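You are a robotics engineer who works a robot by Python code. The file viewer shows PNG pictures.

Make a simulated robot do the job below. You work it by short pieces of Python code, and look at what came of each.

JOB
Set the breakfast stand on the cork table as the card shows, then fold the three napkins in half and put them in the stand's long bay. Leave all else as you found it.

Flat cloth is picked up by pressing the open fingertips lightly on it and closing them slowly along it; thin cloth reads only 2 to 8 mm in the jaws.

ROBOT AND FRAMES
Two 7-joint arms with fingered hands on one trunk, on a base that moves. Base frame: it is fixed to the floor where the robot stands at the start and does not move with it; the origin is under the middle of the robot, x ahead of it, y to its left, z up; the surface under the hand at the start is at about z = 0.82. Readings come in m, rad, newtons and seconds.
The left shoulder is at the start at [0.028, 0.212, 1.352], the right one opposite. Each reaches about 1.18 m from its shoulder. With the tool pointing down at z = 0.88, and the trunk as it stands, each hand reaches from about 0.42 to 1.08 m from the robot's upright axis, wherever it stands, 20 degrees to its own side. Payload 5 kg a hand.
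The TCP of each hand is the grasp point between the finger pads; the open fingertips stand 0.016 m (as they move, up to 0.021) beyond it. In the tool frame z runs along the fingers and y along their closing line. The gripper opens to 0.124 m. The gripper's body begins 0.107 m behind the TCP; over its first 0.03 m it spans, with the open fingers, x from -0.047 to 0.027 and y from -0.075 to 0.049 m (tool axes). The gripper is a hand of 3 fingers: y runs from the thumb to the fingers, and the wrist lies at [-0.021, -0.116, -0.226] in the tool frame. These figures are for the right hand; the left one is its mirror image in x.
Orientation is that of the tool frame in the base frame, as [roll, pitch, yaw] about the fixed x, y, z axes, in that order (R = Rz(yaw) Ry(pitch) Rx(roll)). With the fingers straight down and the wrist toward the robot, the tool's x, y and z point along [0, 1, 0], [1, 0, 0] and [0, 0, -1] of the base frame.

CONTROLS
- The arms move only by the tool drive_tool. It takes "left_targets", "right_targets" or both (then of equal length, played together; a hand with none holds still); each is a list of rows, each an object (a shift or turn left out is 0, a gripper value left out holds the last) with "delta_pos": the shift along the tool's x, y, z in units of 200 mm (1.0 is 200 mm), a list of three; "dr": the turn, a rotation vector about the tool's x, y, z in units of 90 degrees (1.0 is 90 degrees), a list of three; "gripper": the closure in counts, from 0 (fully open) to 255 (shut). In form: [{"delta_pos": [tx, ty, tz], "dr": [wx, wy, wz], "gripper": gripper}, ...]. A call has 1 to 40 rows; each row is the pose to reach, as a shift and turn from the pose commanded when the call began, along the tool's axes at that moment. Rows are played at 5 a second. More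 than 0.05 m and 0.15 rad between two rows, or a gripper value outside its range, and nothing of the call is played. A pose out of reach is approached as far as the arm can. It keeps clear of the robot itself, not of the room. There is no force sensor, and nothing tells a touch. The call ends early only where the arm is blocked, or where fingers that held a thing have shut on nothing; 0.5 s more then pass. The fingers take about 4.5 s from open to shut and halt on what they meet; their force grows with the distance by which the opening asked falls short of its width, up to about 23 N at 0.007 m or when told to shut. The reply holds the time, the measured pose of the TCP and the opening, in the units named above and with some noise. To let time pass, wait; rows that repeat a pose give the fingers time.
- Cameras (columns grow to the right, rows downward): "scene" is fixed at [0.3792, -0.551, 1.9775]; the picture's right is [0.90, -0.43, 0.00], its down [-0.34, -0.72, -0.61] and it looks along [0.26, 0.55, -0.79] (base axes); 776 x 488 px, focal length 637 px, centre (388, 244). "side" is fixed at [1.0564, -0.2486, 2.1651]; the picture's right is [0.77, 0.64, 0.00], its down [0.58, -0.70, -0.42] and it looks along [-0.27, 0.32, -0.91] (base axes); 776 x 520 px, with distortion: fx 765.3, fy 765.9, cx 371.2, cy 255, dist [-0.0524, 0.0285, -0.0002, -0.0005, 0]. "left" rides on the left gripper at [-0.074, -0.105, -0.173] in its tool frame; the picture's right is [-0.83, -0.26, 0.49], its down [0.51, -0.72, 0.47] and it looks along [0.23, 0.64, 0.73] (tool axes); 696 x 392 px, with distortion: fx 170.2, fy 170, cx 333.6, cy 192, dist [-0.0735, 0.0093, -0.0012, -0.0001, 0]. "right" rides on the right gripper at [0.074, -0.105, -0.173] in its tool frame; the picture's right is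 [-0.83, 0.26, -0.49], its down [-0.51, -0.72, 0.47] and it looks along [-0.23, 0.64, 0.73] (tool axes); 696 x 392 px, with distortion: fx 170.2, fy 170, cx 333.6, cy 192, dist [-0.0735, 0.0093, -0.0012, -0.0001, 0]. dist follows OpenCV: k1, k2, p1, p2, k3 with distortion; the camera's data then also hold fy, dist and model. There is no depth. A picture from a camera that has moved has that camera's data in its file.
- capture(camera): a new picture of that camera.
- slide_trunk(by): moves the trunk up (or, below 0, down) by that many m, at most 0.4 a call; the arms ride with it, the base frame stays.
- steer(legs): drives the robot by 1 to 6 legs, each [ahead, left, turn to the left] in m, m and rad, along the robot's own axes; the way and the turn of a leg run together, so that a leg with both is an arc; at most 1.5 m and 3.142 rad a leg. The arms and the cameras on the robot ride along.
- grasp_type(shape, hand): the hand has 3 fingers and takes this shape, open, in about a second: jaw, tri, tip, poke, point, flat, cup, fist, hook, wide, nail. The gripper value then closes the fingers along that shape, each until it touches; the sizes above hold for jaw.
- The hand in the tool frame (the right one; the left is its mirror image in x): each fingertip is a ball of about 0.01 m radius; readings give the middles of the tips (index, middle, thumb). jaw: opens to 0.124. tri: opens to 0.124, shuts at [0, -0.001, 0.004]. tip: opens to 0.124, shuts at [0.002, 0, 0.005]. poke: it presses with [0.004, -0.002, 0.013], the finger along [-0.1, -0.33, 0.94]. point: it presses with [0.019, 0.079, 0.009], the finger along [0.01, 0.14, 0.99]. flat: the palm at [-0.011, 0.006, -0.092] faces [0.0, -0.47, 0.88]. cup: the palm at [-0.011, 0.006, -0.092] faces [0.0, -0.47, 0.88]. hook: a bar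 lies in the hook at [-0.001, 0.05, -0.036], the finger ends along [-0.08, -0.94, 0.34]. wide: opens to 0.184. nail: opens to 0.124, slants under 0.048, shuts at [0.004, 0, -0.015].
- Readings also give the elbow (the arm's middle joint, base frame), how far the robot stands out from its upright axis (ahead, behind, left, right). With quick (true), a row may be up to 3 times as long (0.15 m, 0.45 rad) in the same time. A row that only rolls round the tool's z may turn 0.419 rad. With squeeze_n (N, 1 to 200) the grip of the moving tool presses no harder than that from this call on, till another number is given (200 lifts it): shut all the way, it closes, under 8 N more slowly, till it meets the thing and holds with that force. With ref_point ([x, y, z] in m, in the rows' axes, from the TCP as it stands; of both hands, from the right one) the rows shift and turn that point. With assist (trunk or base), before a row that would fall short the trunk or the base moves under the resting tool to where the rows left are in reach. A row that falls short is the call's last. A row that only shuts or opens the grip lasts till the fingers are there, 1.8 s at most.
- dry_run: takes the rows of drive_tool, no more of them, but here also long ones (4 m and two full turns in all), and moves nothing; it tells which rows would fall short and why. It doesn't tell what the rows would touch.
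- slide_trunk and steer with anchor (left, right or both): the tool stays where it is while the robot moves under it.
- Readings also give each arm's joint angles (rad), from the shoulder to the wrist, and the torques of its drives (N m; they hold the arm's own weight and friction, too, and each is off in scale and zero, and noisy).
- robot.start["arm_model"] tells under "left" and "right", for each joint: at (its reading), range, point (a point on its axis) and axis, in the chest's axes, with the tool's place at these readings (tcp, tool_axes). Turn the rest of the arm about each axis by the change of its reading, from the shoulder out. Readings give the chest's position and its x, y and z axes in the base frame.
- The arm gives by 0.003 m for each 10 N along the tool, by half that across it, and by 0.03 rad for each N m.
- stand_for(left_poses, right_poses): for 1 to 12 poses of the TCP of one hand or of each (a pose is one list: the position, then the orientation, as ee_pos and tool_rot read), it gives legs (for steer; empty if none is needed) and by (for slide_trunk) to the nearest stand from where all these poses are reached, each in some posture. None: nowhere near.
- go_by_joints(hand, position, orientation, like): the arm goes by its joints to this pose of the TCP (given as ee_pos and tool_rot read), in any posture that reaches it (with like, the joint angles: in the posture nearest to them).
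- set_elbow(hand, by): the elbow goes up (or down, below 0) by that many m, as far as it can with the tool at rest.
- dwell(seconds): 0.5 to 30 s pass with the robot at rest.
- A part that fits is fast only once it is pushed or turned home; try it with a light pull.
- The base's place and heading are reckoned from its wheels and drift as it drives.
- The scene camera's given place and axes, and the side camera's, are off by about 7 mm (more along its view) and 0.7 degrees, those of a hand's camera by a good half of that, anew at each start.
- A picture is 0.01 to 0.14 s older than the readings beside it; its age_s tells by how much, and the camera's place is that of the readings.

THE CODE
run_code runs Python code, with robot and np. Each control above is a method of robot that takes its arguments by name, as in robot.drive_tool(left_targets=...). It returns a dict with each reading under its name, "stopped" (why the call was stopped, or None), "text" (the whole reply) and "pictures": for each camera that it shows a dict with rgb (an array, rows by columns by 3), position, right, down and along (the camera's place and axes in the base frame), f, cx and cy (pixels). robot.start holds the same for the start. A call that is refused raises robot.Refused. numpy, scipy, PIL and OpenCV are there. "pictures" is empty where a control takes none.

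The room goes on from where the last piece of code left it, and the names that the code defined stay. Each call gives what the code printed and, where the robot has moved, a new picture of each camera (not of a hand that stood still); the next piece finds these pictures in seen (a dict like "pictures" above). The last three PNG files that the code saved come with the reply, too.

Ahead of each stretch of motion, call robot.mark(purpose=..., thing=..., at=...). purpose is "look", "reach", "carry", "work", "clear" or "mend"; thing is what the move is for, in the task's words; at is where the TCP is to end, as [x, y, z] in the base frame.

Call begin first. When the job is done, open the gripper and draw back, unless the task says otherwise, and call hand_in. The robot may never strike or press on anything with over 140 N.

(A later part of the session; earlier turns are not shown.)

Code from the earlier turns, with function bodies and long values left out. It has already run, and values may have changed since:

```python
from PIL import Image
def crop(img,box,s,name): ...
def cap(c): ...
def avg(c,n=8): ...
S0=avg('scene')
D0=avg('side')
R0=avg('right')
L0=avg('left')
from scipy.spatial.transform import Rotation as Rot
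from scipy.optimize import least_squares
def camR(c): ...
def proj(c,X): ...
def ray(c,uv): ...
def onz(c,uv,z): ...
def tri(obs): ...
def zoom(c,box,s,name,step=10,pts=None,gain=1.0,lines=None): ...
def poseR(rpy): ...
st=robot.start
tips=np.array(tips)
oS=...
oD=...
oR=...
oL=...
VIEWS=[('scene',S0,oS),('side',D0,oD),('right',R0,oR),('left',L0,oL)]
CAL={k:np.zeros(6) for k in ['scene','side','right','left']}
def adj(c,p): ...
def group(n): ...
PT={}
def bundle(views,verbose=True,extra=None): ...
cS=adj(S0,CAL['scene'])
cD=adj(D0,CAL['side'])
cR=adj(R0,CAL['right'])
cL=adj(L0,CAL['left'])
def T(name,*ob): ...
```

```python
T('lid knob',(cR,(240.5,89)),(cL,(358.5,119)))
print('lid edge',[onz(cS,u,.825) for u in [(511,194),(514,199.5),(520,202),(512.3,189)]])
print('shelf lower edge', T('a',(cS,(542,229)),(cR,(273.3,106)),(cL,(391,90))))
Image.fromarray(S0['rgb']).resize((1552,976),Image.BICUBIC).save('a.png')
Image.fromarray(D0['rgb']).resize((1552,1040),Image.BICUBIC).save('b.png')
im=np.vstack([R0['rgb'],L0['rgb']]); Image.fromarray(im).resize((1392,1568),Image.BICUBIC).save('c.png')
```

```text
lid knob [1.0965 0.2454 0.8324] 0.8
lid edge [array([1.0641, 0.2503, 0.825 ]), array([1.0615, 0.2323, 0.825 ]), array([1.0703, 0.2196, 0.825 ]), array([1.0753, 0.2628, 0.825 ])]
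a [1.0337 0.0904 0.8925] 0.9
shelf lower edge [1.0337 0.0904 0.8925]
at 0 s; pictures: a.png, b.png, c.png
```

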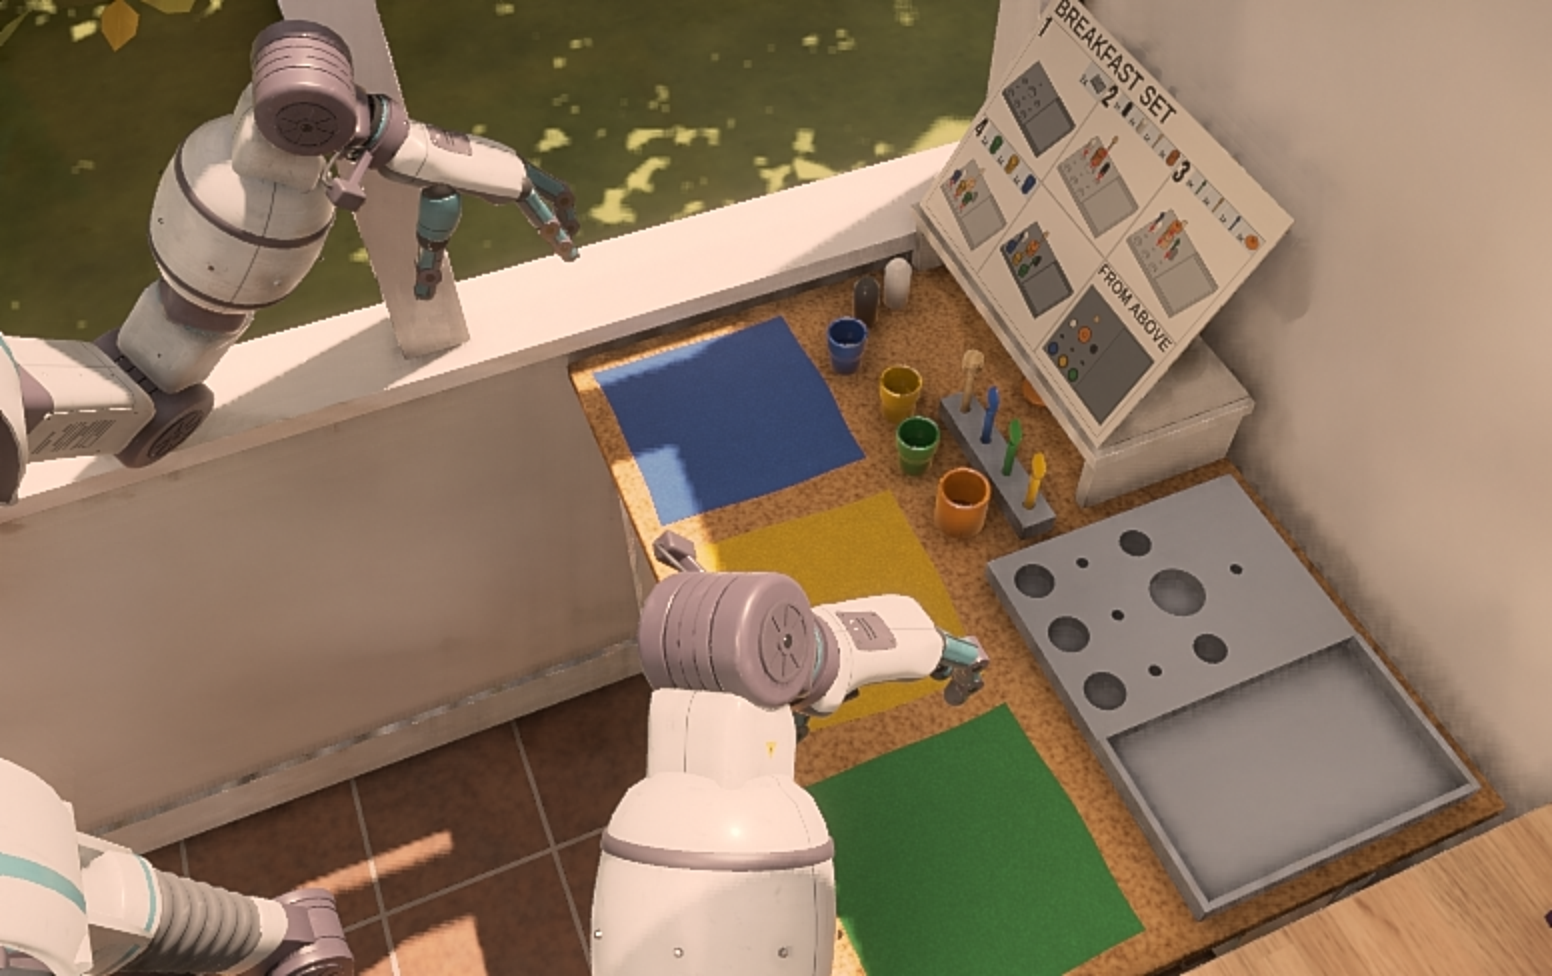

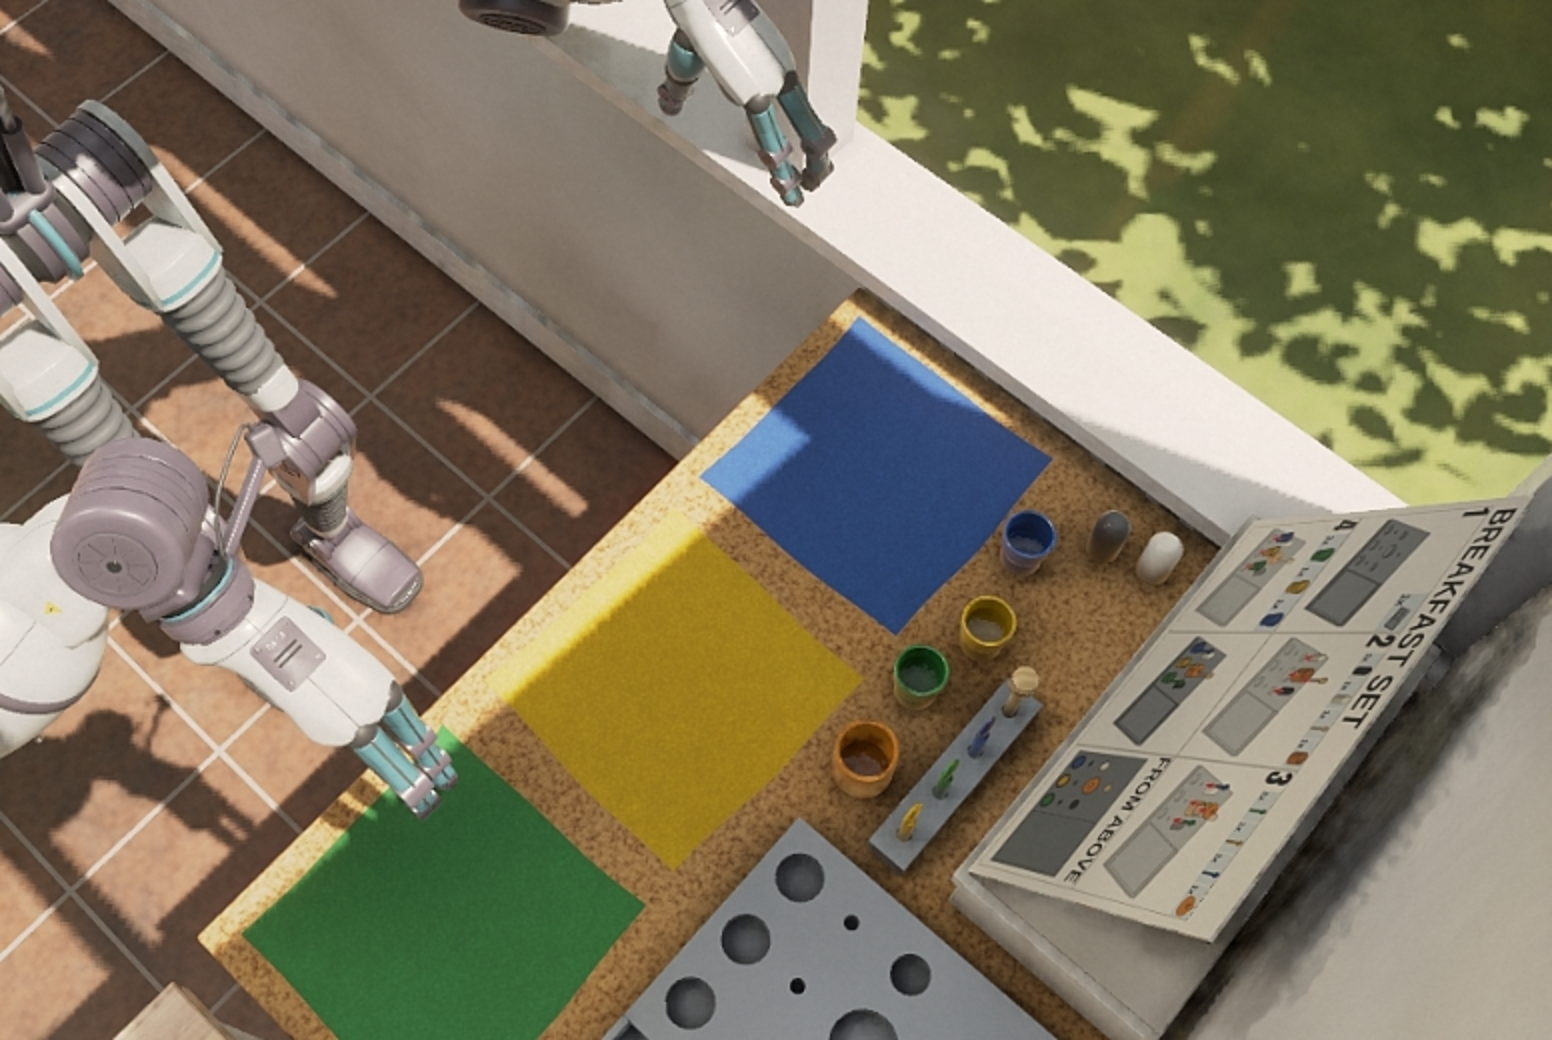

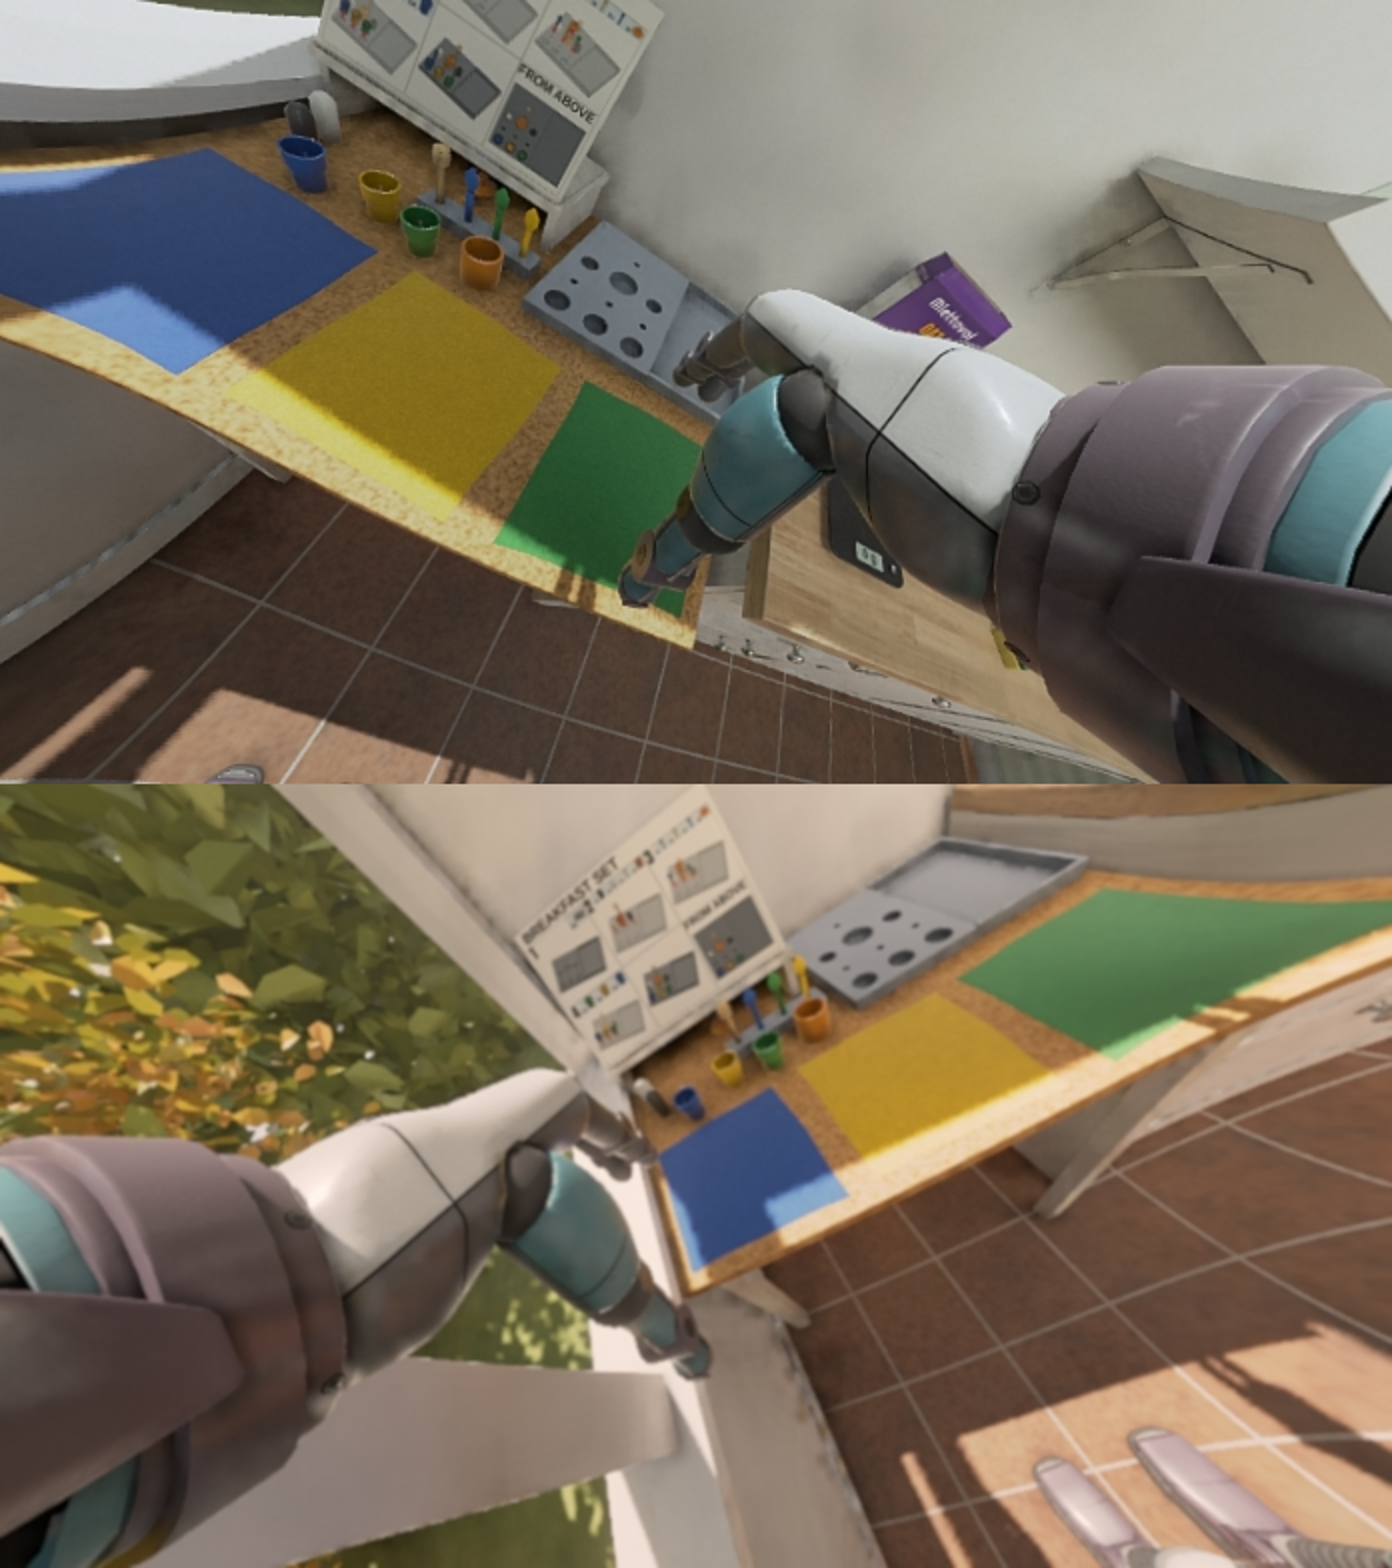

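```python
T('sill/shelf junction top',(cS,(457,116)),(cR,(161,38)))
# sill edge line: points on top inner edge in scene & side
for z in (0.88,0.90,0.92,0.94):
    a=[onz(cS,u,z) for u in [(100,226.5),(240,181.5),(440,121)]]
    b=[onz(cD,u,z) for u in [(280,24),(450,147),(600,256)]]
    print(z,np.array(a)[:,:2].ravel(),np.array(b)[:,:2].ravel())
print('post', [onz(cS,u,.90) for u in [(234,170),(203,178.5)]], onz(cL,(340,331),.9), onz(cD,(427,82),.9))
T('counter corner',(cD,(87,492)),(cR,(382,310.5)))
T('counter back',(cS,(752,409)),(cL,(474,2)))
print('toe',onz(cD,(205,301),.03),onz(cL,(566,326),.03),onz(cL,(518,340),.03), 'table feet',onz(cL,(522,216),0.0),onz(cL,(403,268),0))
zoom(cS,(0,0,300,270),4,'a.png',step=20)
zoom(cD,(220,0,480,200),5,'b.png',step=20)
AM=robot.start['arm_model']
def fk(h,q,chest=None,full=False):
    m=AM[h]; R=np.eye(3); t=np.zeros(3); pts=[]; axs=[]
    for i in range(7):
        p=np.array(m['point'][i]); a=np.array(m['axis'][i]); a=a/np.linalg.norm(a)
        pts.append(R@p+t); axs.append(R@a)
        Ri=Rot.from_rotvec(a*(q[i]-m['at'][i])).as_matrix()
        t=R@(p-Ri@p)+t; R=R@Ri
    tcp=R@np.array(m['tcp'])+t; Rt=R@np.array(m['tool_axes']).T
    cp,cA=chest; cA=np.array(cA).T
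    out=(cA@tcp+cp, cA@Rt)
    if full: return out+(np.array(pts)@cA.T+cp,np.array(axs)@cA.T)
    return out
CH0=(np.array(st['chest position']),np.array(st['chest axes']))
for h in ['left','right']:
    p,R,pts,ax=fk(h,st[h+'_joint angles'],CH0,True); print(p,Rot.from_matrix(R).as_euler('xyz'));print(pts); print((pts[5:]-p)@R)
```

```text
sill/shelf junction top [1.0479 0.4998 0.8743] 0.3
0.88 [0.1613 0.5079 0.4799 0.5085 0.9965 0.4968] [0.1641 0.5257 0.6413 0.5104 1.0039 0.4997]
0.9 [0.1652 0.4886 0.478  0.4891 0.9852 0.4777] [0.1778 0.5137 0.6477 0.4987 1.0047 0.4882]
0.92 [0.1692 0.4692 0.4761 0.4697 0.9738 0.4585] [0.1916 0.5018 0.6541 0.487  1.0055 0.4766]
0.94 [0.1731 0.4498 0.4742 0.4503 0.9625 0.4393] [0.2054 0.4898 0.6605 0.4753 1.0063 0.4651]
post [array([0.4758, 0.5297, 0.9   ]), array([0.4036, 0.5336, 0.9   ])] [0.4025 0.5417 0.9   ] [0.5152 0.5949 0.9   ]
counter corner [ 0.5971 -0.4022  0.9065] 2.0
counter back [ 1.1585 -0.4078  0.8911] 9.8
toe [0.1363 0.0968 0.03  ] [ 0.1113 -0.0681  0.03  ] [0.1148 0.1304 0.03  ] table feet [ 0.5881 -0.3053  0.    ] [0.6186 0.4627 0.    ]
[0.5045 0.4069 1.1125] [-3.1391 -0.0046  1.5666]
[[0.0281 0.128  1.3517]
 [0.0281 0.2118 1.3517]
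 [0.0485 0.2988 1.2394]
 [0.1282 0.5113 0.9904]
 [0.2296 0.4995 1.0945]
 [0.3894 0.4276 1.3384]
 [0.4224 0.4276 1.2944]]
[[ 0.0213 -0.1158 -0.2255]
 [ 0.0213 -0.0826 -0.1816]]
[ 0.6269 -0.1652  1.086 ] [ 3.1356 -0.0005  1.5651]
[[ 0.0281 -0.1279  1.3517]
 [ 0.0281 -0.2116  1.3517]
 [ 0.1007 -0.307   1.2726]
 [ 0.3008 -0.5127  1.0965]
 [ 0.3899 -0.4147  1.1575]
 [ 0.5096 -0.186   1.3108]
 [ 0.543  -0.1861  1.2671]]
[[-0.0213 -0.1158 -0.2254]
 [-0.0213 -0.0827 -0.1815]]
at 0 s; pictures: a.png, b.png
```

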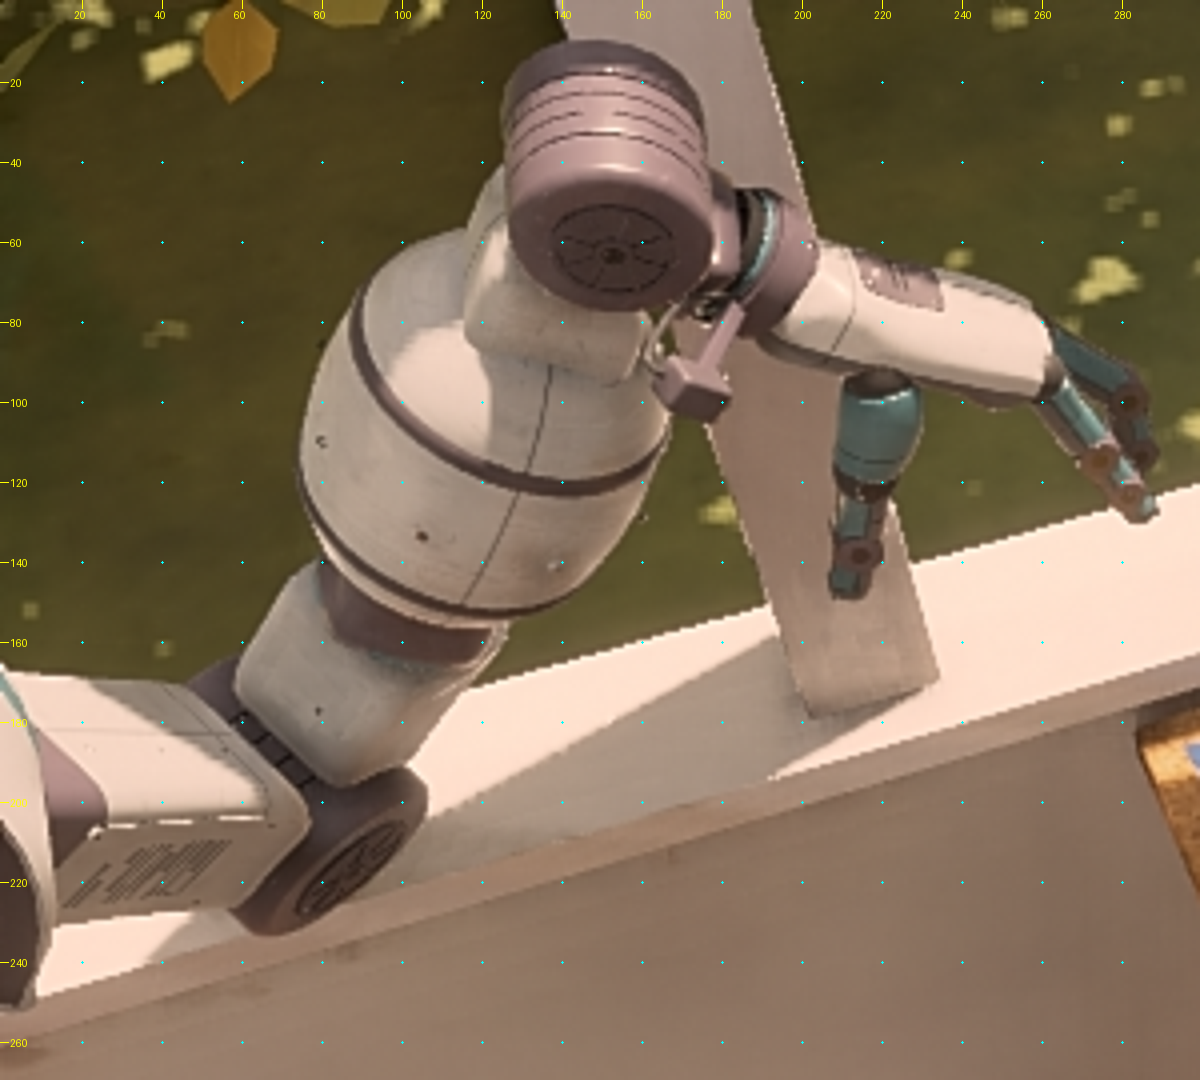

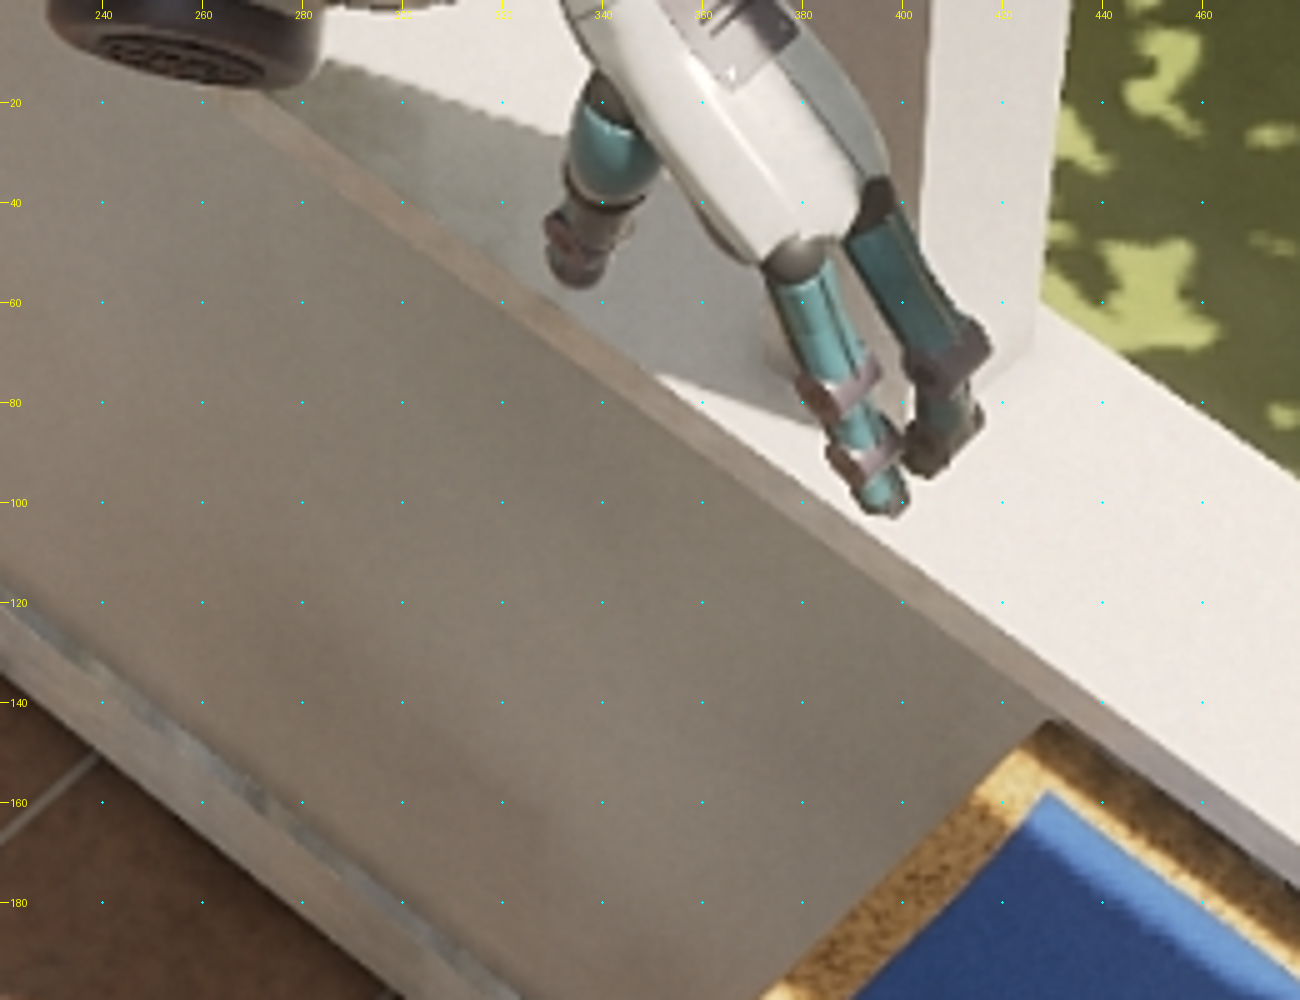

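```python
T('knee',(cS,(158,468)),(cD,(153,212)))
print('post', [onz(cS,u,.875) for u in [(234,170),(203,178.5)]], onz(cL,(340,331),.875))
print('box ray',ray(cR,(472,127)),ray(cR,(505,163)),ray(cR,(430,156)),cR['position'])
def Rz(a): return Rot.from_euler('z',a,degrees=True).as_matrix()
def Ry(a): return Rot.from_euler('y',a,degrees=True).as_matrix()
def Rx(a): return Rot.from_euler('x',a,degrees=True).as_matrix()
RD=np.array([[0,1,0],[1,0,0],[0,0,-1.]]).T
def ori(yaw,roll=0,pitch=0):
    # yaw about base z; roll about tool y (closing line); pitch about tool x
    return Rz(yaw)@RD@Ry(roll)@Rx(pitch)
def swivel(pts,h):
    s,e,w=pts[1],pts[3],pts[5]; n=(w-s)/np.linalg.norm(w-s); v=e-s; v=v-n*(v@n)
    dn=np.array([0,0,-1.]); dn=dn-n*(dn@n); dn/=np.linalg.norm(dn); out=np.cross(n,dn)*(1 if h=='left' else -1)
    return np.degrees(np.arctan2(v@out,v@dn))
def ik(h,p,R,chest,sw,q0=None):
    m=AM[h]; lo,hi=np.array(m['range']).T; q0=np.clip(m['at'] if q0 is None else q0,lo+1e-3,hi-1e-3)
    def f(q):
        a,B,pts,_=fk(h,q,chest,True)
        return np.r_[(a-p)*100,Rot.from_matrix(B@R.T).as_rotvec()*30,(swivel(pts,h)-sw)*0.003]
    s=least_squares(f,q0,bounds=(lo,hi)); a,B,pts,_=fk(h,s.x,chest,True)
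    return s.x,pts,np.linalg.norm(a-p)
for h in ['left','right']: print(swivel(fk(h,st[h+'_joint angles'],CH0,True)[2],h))
CH=(CH0[0]+[.27,-.14,0],CH0[1])
for n,p,R in [('pep',[.946,.439,.868],ori(-58)),('salt',[.997,.452,.868],ori(-80,15)),('salt-',[.997,.452,.868],ori(-80,-15)),('hP',[1.043,-.144,.87],ori(-20)),('hD',[1.125,-.076,.93],ori(-20)),('cupB',[.891,.381,.865],ori(0)),('hG',[.919,-.14,.87],ori(-20))]:
    for sw in (30,60):
        q,pts,e=ik('left',np.array(p),R,CH,sw); print(n,sw,q.round(2),'elbow',pts[3].round(3),'wrist',pts[5].round(3),round(e,4))
```

```text
knee [0.0879 0.0947 0.5196] 3.7
post [array([0.478 , 0.5549, 0.875 ]), array([0.4042, 0.5588, 0.875 ])] [0.4026 0.5556 0.875 ]
box ray [ 0.8316 -0.5498 -0.0788] [ 0.7005 -0.7103 -0.0695] [ 0.8016 -0.5248 -0.2866] [ 0.5236 -0.0858  1.2573]
30.197955182676
53.576318509833825
pep 30 [ 0.71  0.66  0.15  1.15  1.14 -1.62 -1.31] elbow [0.501 0.371 1.036] wrist [0.903 0.548 1.094] 0.0
pep 60 [ 0.74  0.93 -0.33  1.15  1.57 -1.34 -1.24] elbow [0.471 0.45  1.112] wrist [0.903 0.548 1.094] 0.0
salt 30 [ 0.84  0.67  0.06  0.97  1.19 -1.61 -1.83] elbow [0.54  0.371 1.064] wrist [0.94  0.559 1.091] 0.0
salt 60 [ 0.9   0.9  -0.46  0.97  1.64 -1.36 -1.79] elbow [0.516 0.436 1.128] wrist [0.94  0.559 1.091] 0.0
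salt- 30 [ 1.38  0.59 -0.37  0.16  1.11 -1.76 -1.86] elbow [0.68  0.329 1.216] wrist [1.033 0.566 1.09 ] 0.0164
salt- 60 [ 1.41  0.62 -0.92  0.16  1.64 -1.72 -1.85] elbow [0.68  0.329 1.216] wrist [1.033 0.566 1.09 ] 0.0164
hP 30 [ 0.83  0.21 -0.61  1.54  0.34 -1.29  0.28] elbow [0.587 0.153 0.977] wrist [ 0.941 -0.084  1.095] 0.0
hP 60 [ 1.11  0.44 -1.1   1.54  0.58 -1.12  0.64] elbow [0.65  0.249 1.078] wrist [ 0.941 -0.084  1.095] 0.0
hD 30 [ 0.98  0.23 -0.52  1.38  0.46 -1.29  0.13] elbow [0.639 0.163 1.027] wrist [ 1.023 -0.016  1.155] 0.0
hD 60 [ 1.21  0.46 -1.02  1.38  0.75 -1.1   0.43] elbow [0.676 0.256 1.12 ] wrist [ 1.023 -0.016  1.155] 0.0
cupB 30 [ 0.31  0.52  0.29  1.78  0.61 -1.33 -0.15] elbow [0.364 0.32  0.947] wrist [0.775 0.402 1.09 ] 0.0
cupB 60 [ 0.24  0.91 -0.01  1.78  0.8  -1.06  0.2 ] elbow [0.336 0.449 1.058] wrist [0.775 0.402 1.09 ] 0.0
hG 30 [ 0.64  0.3  -0.63  1.89  0.27 -1.41  0.38] elbow [0.507 0.193 0.937] wrist [ 0.817 -0.08   1.095] 0.0
hG 60 [ 0.98  0.56 -1.11  1.89  0.46 -1.25  0.8 ] elbow [0.596 0.301 1.053] wrist [ 0.817 -0.08   1.095] 0.0
at 0 s; pictures: none, as the robot has not moved
```

```python
from scipy.spatial.transform import Slerp
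ST=dict(robot.start); CMD={}
def meas(h,s=None):
    s=s or ST; return np.array(s[h+'_ee_pos'],float),poseR(s[h+'_tool_rot'])
def upd(r):
    for k,v in r.items():
        if k not in('pictures',): ST[k]=v
    if r.get('stopped'): print('STOPPED:',r['stopped'])
    return r
def readavg(n=4):
    rs=[robot.capture(camera='side') for i in range(n)]
    return rs
def sync(h):
    CMD[h]=meas(h)
def chest(): return (np.array(ST['chest position']),np.array(ST['chest axes']))
def cnt(w): return int(round(np.clip(255*(1-w/0.124),0,255)))
def W(p,R=None,g=None,v=0.2,r=0.04): return dict(p=np.array(p,float),R=R,g=g,v=v,r=r)
def plan(h,wps,start=None,acc=0.35,wmax=0.62):
    p0,R0_=start or CMD[h]; P_=[p0]; Rs=[R0_]
    for w in wps: P_.append(w['p']); Rs.append(Rs[-1] if w['R'] is None else w['R'])
    P_=np.array(P_); n=len(wps); sl=Slerp(np.arange(n+1),Rot.from_matrix(np.array(Rs)))
    u=np.linspace(0,n,200*n+1); X=np.stack([np.interp(u,np.arange(n+1),P_[:,k]) for k in range(3)],1)
    L=np.linalg.norm(np.diff(P_,axis=0),axis=1)+1e-9
    for i in range(1,n):
        r=wps[i-1]['r']
        if r<=0: continue
        a=min(r/L[i-1],.5); b=min(r/L[i],.5); m=(u>=i-a)&(u<=i+b)
        uu=u[m]; t=np.where(uu<i,.5*(uu-(i-a))/a,.5+.5*(uu-i)/b)[:,None]
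        A=P_[i]+(P_[i-1]-P_[i])*a; B=P_[i]+(P_[i+1]-P_[i])*b
        X[m]=(1-t)**2*A+2*t*(1-t)*P_[i]+t*t*B
    Q=sl(u); dp=np.linalg.norm(np.diff(X,axis=0),axis=1); dth=(Q[:-1].inv()*Q[1:]).magnitude()
    ds=np.maximum(np.maximum(dp,dth*0.2/wmax),1e-7); seg=np.minimum(u.astype(int),n-1)
    v=np.array([wps[k]['v'] for k in seg],float); v[0]=v[-1]=0.004
    for i in range(1,n):
        if wps[i-1]['r']<=0: v[200*i]=0.01
    for i in range(1,len(v)): v[i]=min(v[i],np.sqrt(v[i-1]**2+2*acc*ds[i-1]))
    for i in range(len(v)-2,-1,-1): v[i]=min(v[i],np.sqrt(v[i+1]**2+2*acc*ds[i]))
    t=np.r_[0,np.cumsum(2*ds/(v[1:]+v[:-1]))]; N=max(1,int(np.ceil(t[-1]/0.2))); ut=np.interp(np.linspace(0,t[-1],N+1)[1:],t,u); ut[-1]=n
    out=[]
    for x in ut:
        k=min(int(x-1e-9),n-1)
        out.append((np.array([np.interp(x,u,X[:,j]) for j in range(3)]),sl(x).as_matrix(),wps[k]['g']))
    return out
def rows(h,path):
    p0,R0_=CMD[h]; out=[]
    for p,R,g in path:
        d={'delta_pos':(R0_.T@(p-p0)/0.2).tolist(),'dr':(Rot.from_matrix(R0_.T@R).as_rotvec()/(np.pi/2)).tolist()}
        if g is not None: d['gripper']=g
        out.append(d)
    return out
def show(h):
    p,R=meas(h); e=p-CMD[h][0]; er=Rot.from_matrix(R@CMD[h][1].T).as_rotvec()
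    print(h,'pos',p,'err mm',(e*1000).round(1),'rot err',er.round(3),'w',ST[h+'_gripper_width'],'elbow',ST[h+'_elbow'],'q',ST[h+'_joint angles'],'t',ST['clock'])
def play(**kw):
    paths={h:list(kw.pop(h)) for h in ('left','right') if h in kw}
    N=max(len(p) for p in paths.values())
    for h in paths: paths[h]+=[paths[h][-1]]*(N-len(paths[h]))
    for a in range(0,N,40):
        r=upd(robot.drive_tool(**{h+'_targets':rows(h,p[a:a+40]) for h,p in paths.items()},**kw))
        for h,p in paths.items(): CMD[h]=p[a:a+40][-1][:2]
        if r['stopped']:
            print(r['text']); break
    for h in paths: show(h)
    return r
def dry(**kw):
    r=robot.dry_run(**{h+'_targets':rows(h,p[:40]) for h,p in kw.items()}); print(r['text'][:600])
robot.mark(purpose='reach',thing='pepper shaker (step up to the cork table)',at=[0.775,0.267,1.112])
r=upd(robot.steer(legs=[[0.27,-0.14,0.0]]))
print(r['text'])
```

```text
clock: 2.2
left_ee_pos: [0.7719, 0.2694, 1.113]
left_tool_rot: [-3.14, -0.005, 1.569]
left_gripper_width: 0.1236
left_shape: jaw
left_fingertips: [[-0.0084, 0.0713, 0.0035], [0.0158, 0.0708, 0.0043], [-0.0001, -0.0726, 0.0022]]
left_joint angles: [0.414, 0.653, 0.339, 2.353, 0.773, -1.908, 0.25]
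left_joint torques: [21.81, 22.92, 6.95, 6.93, -0.43, 1.1, 0.54]
left_elbow: [0.398, 0.372, 0.9911]
right_ee_pos: [0.8962, -0.3023, 1.0875]
right_tool_rot: [3.133, 0.0, 1.567]
right_gripper_width: 0.1238
right_shape: jaw
right_fingertips: [[0.0089, 0.0707, 0.0048], [-0.0152, 0.0719, 0.0051], [-0.0003, -0.0715, 0.0018]]
right_joint angles: [0.977, 0.726, -0.663, 2.196, 0.623, -1.738, 0.887]
right_joint torques: [43.54, 10.94, 20.53, 6.31, -1.22, 1.09, 0.21]
right_elbow: [0.5729, -0.6518, 1.097]
trunk travel left (down, up): [-0.535, 0.029]
robot x, y, heading: [0.2705, -0.1418, 0.006]
stands out: [0.72, 0.26, 0.6, 0.6]
chest position: [0.2768, -0.1385, 1.3564]
chest axes: [[0.9733, 0.0018, -0.2297], [-0.0022, 1.0, -0.0012], [0.2297, 0.0016, 0.9733]]
at 2 s; pictures: scene, right, left, side
```

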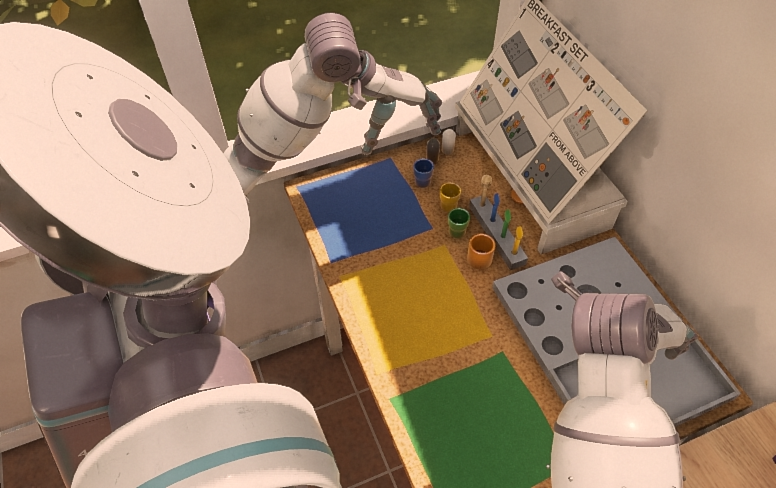

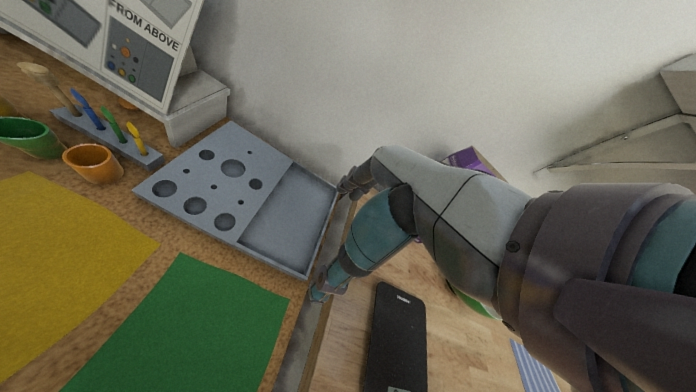

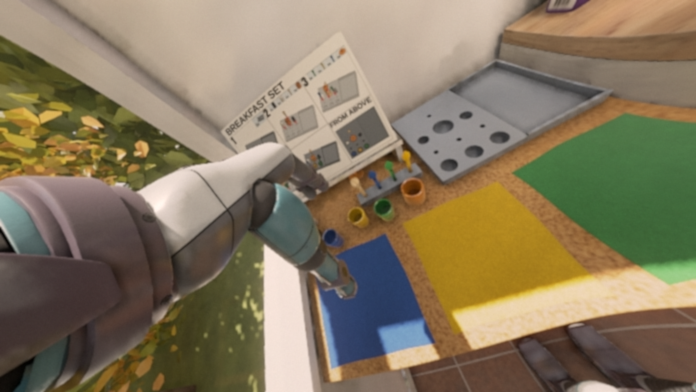

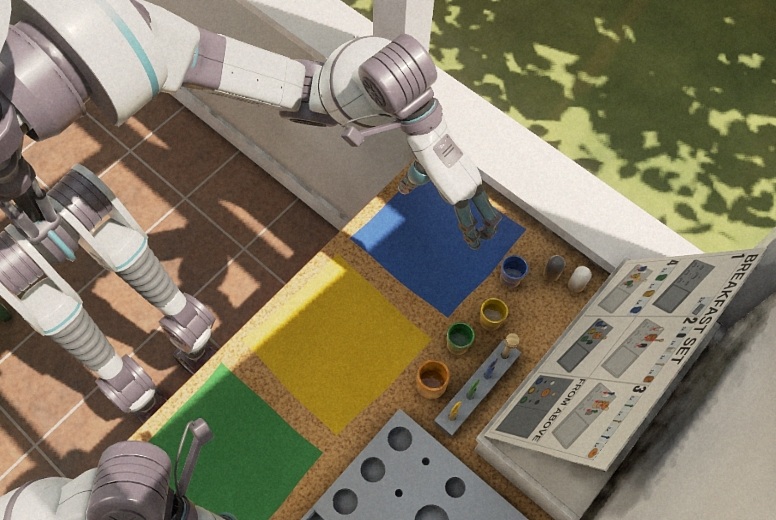

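```python
from scipy.ndimage import map_coordinates, gaussian_filter
def samp(img,uv):
    return np.stack([map_coordinates(img[...,k],[uv[...,1],uv[...,0]],order=1,mode='nearest') for k in range(img.shape[2])],-1)
def circ(X,r,n=48,a0=0,a1=2*np.pi):
    a=np.linspace(a0,a1,n,endpoint=False); return np.array(X)+r*np.stack([np.cos(a),np.sin(a),0*a],1)
def edges(c,uv,nr,w=2.5,sign=None):
    img=c.setdefault('_f',gaussian_filter(c['rgb'].astype(float),(0.4,0.4,0)))
    s=np.arange(-w-.5,w+.51,0.1); Pp=samp(img,uv[:,None,:]+s[None,:,None]*nr[:,None,:])
    G=Pp[:,10:]-Pp[:,:-10]; s2=s[5:-5]
    g=np.linalg.norm(G,axis=2) if sign is None else np.maximum(G@np.array(sign,float),0)
    k=g.argmax(1); off=np.zeros(len(uv))
    for i in range(len(uv)):
        m=(np.abs(s2-s2[k[i]])<1.3); ww=np.maximum(g[i,m]-0.6*g[i,k[i]],0)+1e-9; off[i]=(ww*s2[m]).sum()/ww.sum()
    return uv+off[:,None]*nr,g.max(1)
def fitcirc(c,X,r,w=2.5,sign=(.58,.58,.58),it=3,fixr=False):
    X=np.array(X,float)
    for k in range(it):
        uv=proj(c,circ(X,r)); t=np.roll(uv,-1,0)-np.roll(uv,1,0); nr=np.stack([t[:,1],-t[:,0]],1); nr/=np.linalg.norm(nr,axis=1)[:,None]
        if ((uv-uv.mean(0))*nr).sum()<0: nr=-nr
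        e,g=edges(c,uv,nr,w if k==0 else 1.5,sign); wt=np.sqrt(np.minimum(g/np.median(g),1))
        f=lambda x:((proj(c,circ(X+[x[0],x[1],0],r+(0 if fixr else x[2])))-e)*nr).sum(1)*wt
        s=least_squares(f,np.zeros(3),loss='soft_l1',f_scale=.3,x_scale=.001); X=X+[s.x[0],s.x[1],0]; r=r+(0 if fixr else s.x[2])
    return X,r,np.sqrt((s.fun**2).mean())
HR=dict(hB=.0215,hY=.0215,hG=.0215,sB=.0066,sY=.0066,sG=.0066,hS=.018,hP=.018,hJ=.029,hD=.0066)
def inside(c,X,m=6):
    uv=proj(c,X); H_,W_=c['rgb'].shape[:2]; return (uv[:,0]>m).all() and (uv[:,1]>m).all() and (uv[:,0]<W_-m).all() and (uv[:,1]<H_-m).all()
def holeobs(c,names=None,w=2.5,verbose=True,shift=(0,0,0)):
    o={}
    for n in names or HR:
        if not inside(c,circ(PT[n],HR[n]),2): continue
        X,r,e=fitcirc(c,PT[n]+shift,HR[n],w)
        if verbose: print(' ',n,((X-PT[n])[:2]*1000).round(1),round(r*1000,1),round(e,2),end=';')
        if e<0.45 and abs(r-HR[n])<0.002: o[n]=tuple(proj(c,X)[0])
    if verbose: print()
    return o
for c,o in [(cS,oS),(cD,oD),(cR,oR),(cL,oL)]: o.update(holeobs(c))
R1=avg('right'); L1=avg('left'); S1=avg('scene'); D1=avg('side')
cR1=adj(R1,CAL['right']); cL1=adj(L1,CAL['left'])
oR1=holeobs(cR1,w=3.5); oL1=holeobs(cL1,w=3.5)
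allp=np.array(list(PT.values()))
zoom(cR1,(0,40,350,340),4,'a.png',step=20,pts=proj(cR1,allp))
zoom(cL1,(300,50,696,380),3.5,'b.png',step=20,pts=proj(cL1,allp))
```

```text
hB [-0.1 -0.3] 21.0 0.12;  hY [ 0.1 -0.3] 21.1 0.12;  hG [-0.3 -0.2] 21.0 0.11;  sB [-0.2 -0.2] 6.2 0.1;  sY [ 0.1 -0.2] 6.1 0.08;  sG [-0.  -0.3] 6.2 0.1;  hS [ 0.1 -0.3] 16.9 0.11;  hP [-0.2 -0.2] 17.0 0.12;  hJ [-0.2 -0.4] 29.1 0.11;  hD [-0.2 -0.3] 6.2 0.09;
  hB [0.2 0. ] 21.2 0.12;  hY [0.3 0. ] 21.1 0.14;  hG [0.2 0.1] 21.2 0.13;  sB [0.1 0.1] 6.4 0.09;  sY [ 0.1 -0.1] 6.4 0.12;  hS [ 0.  -0.1] 17.2 0.12;
  hB [ 0.1 -0.4] 20.7 0.07;  hY [ 0.3 -0.6] 20.7 0.11;  hG [-0.2 -0.4] 20.7 0.1;  sB [ 0. -1.] 5.7 0.08;  sY [ 0.4 -0.3] 5.6 0.09;  sG [-0.  -0.7] 6.3 0.08;  hS [-0.1 -0.3] 16.4 0.07;  hP [ 0.3 -0.2] 16.6 0.09;  hJ [ 0.2 -0.2] 28.7 0.09;  hD [ 0.1 -0.3] 7.0 0.13;
  hB [-0.9  0.8] 19.3 0.08;  hY [-0.8  0.8] 19.5 0.08;  hG [-1.1  0.7] 19.4 0.13;  sB [-0.7  0. ] 6.8 0.17;  sY [-1.9  1.1] 6.6 0.22;  sG [-1.6  0.6] 6.6 0.2;  hS [-1.3  1.1] 14.3 0.08;  hP [-1.4  0.8] 15.0 0.07;  hJ [-1.5  0.9] 27.2 0.07;  hD [-1.7  0.5] 7.6 0.22;
  hB [ 0.7 -2. ] 21.1 0.13;  hY [ 1.  -2.2] 21.2 0.1;  hG [ 0.7 -2. ] 21.1 0.1;  sB [ 0.7 -1.9] 6.3 0.09;  sY [ 1.  -1.8] 6.2 0.08;  sG [ 1.3 -1.9] 6.1 0.1;  hS [ 0.6 -1.8] 17.0 0.11;  hP [ 0.7 -1.5] 16.9 0.09;  hJ [ 0.6 -1.8] 29.1 0.12;  hD [ 0.6 -1.8] 5.7 0.08;
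  hB [ 0.3 -0.1] 20.2 0.06;  hY [ 0.5 -0.1] 20.4 0.05;  hG [ 0.4 -0.2] 20.4 0.06;  sB [ 0.5 -0.6] 5.2 0.1;  sY [ 0.3 -0.3] 5.1 0.09;  sG [ 0.7 -0.5] 5.3 0.1;  hS [ 0.4 -0.2] 15.5 0.05;  hP [ 0.3 -0.2] 16.0 0.07;  hJ [0.1 0.2] 28.4 0.05;  hD [-0.2 -0.4] 5.9 0.1;
at 2 s; pictures: a.png, b.png
```

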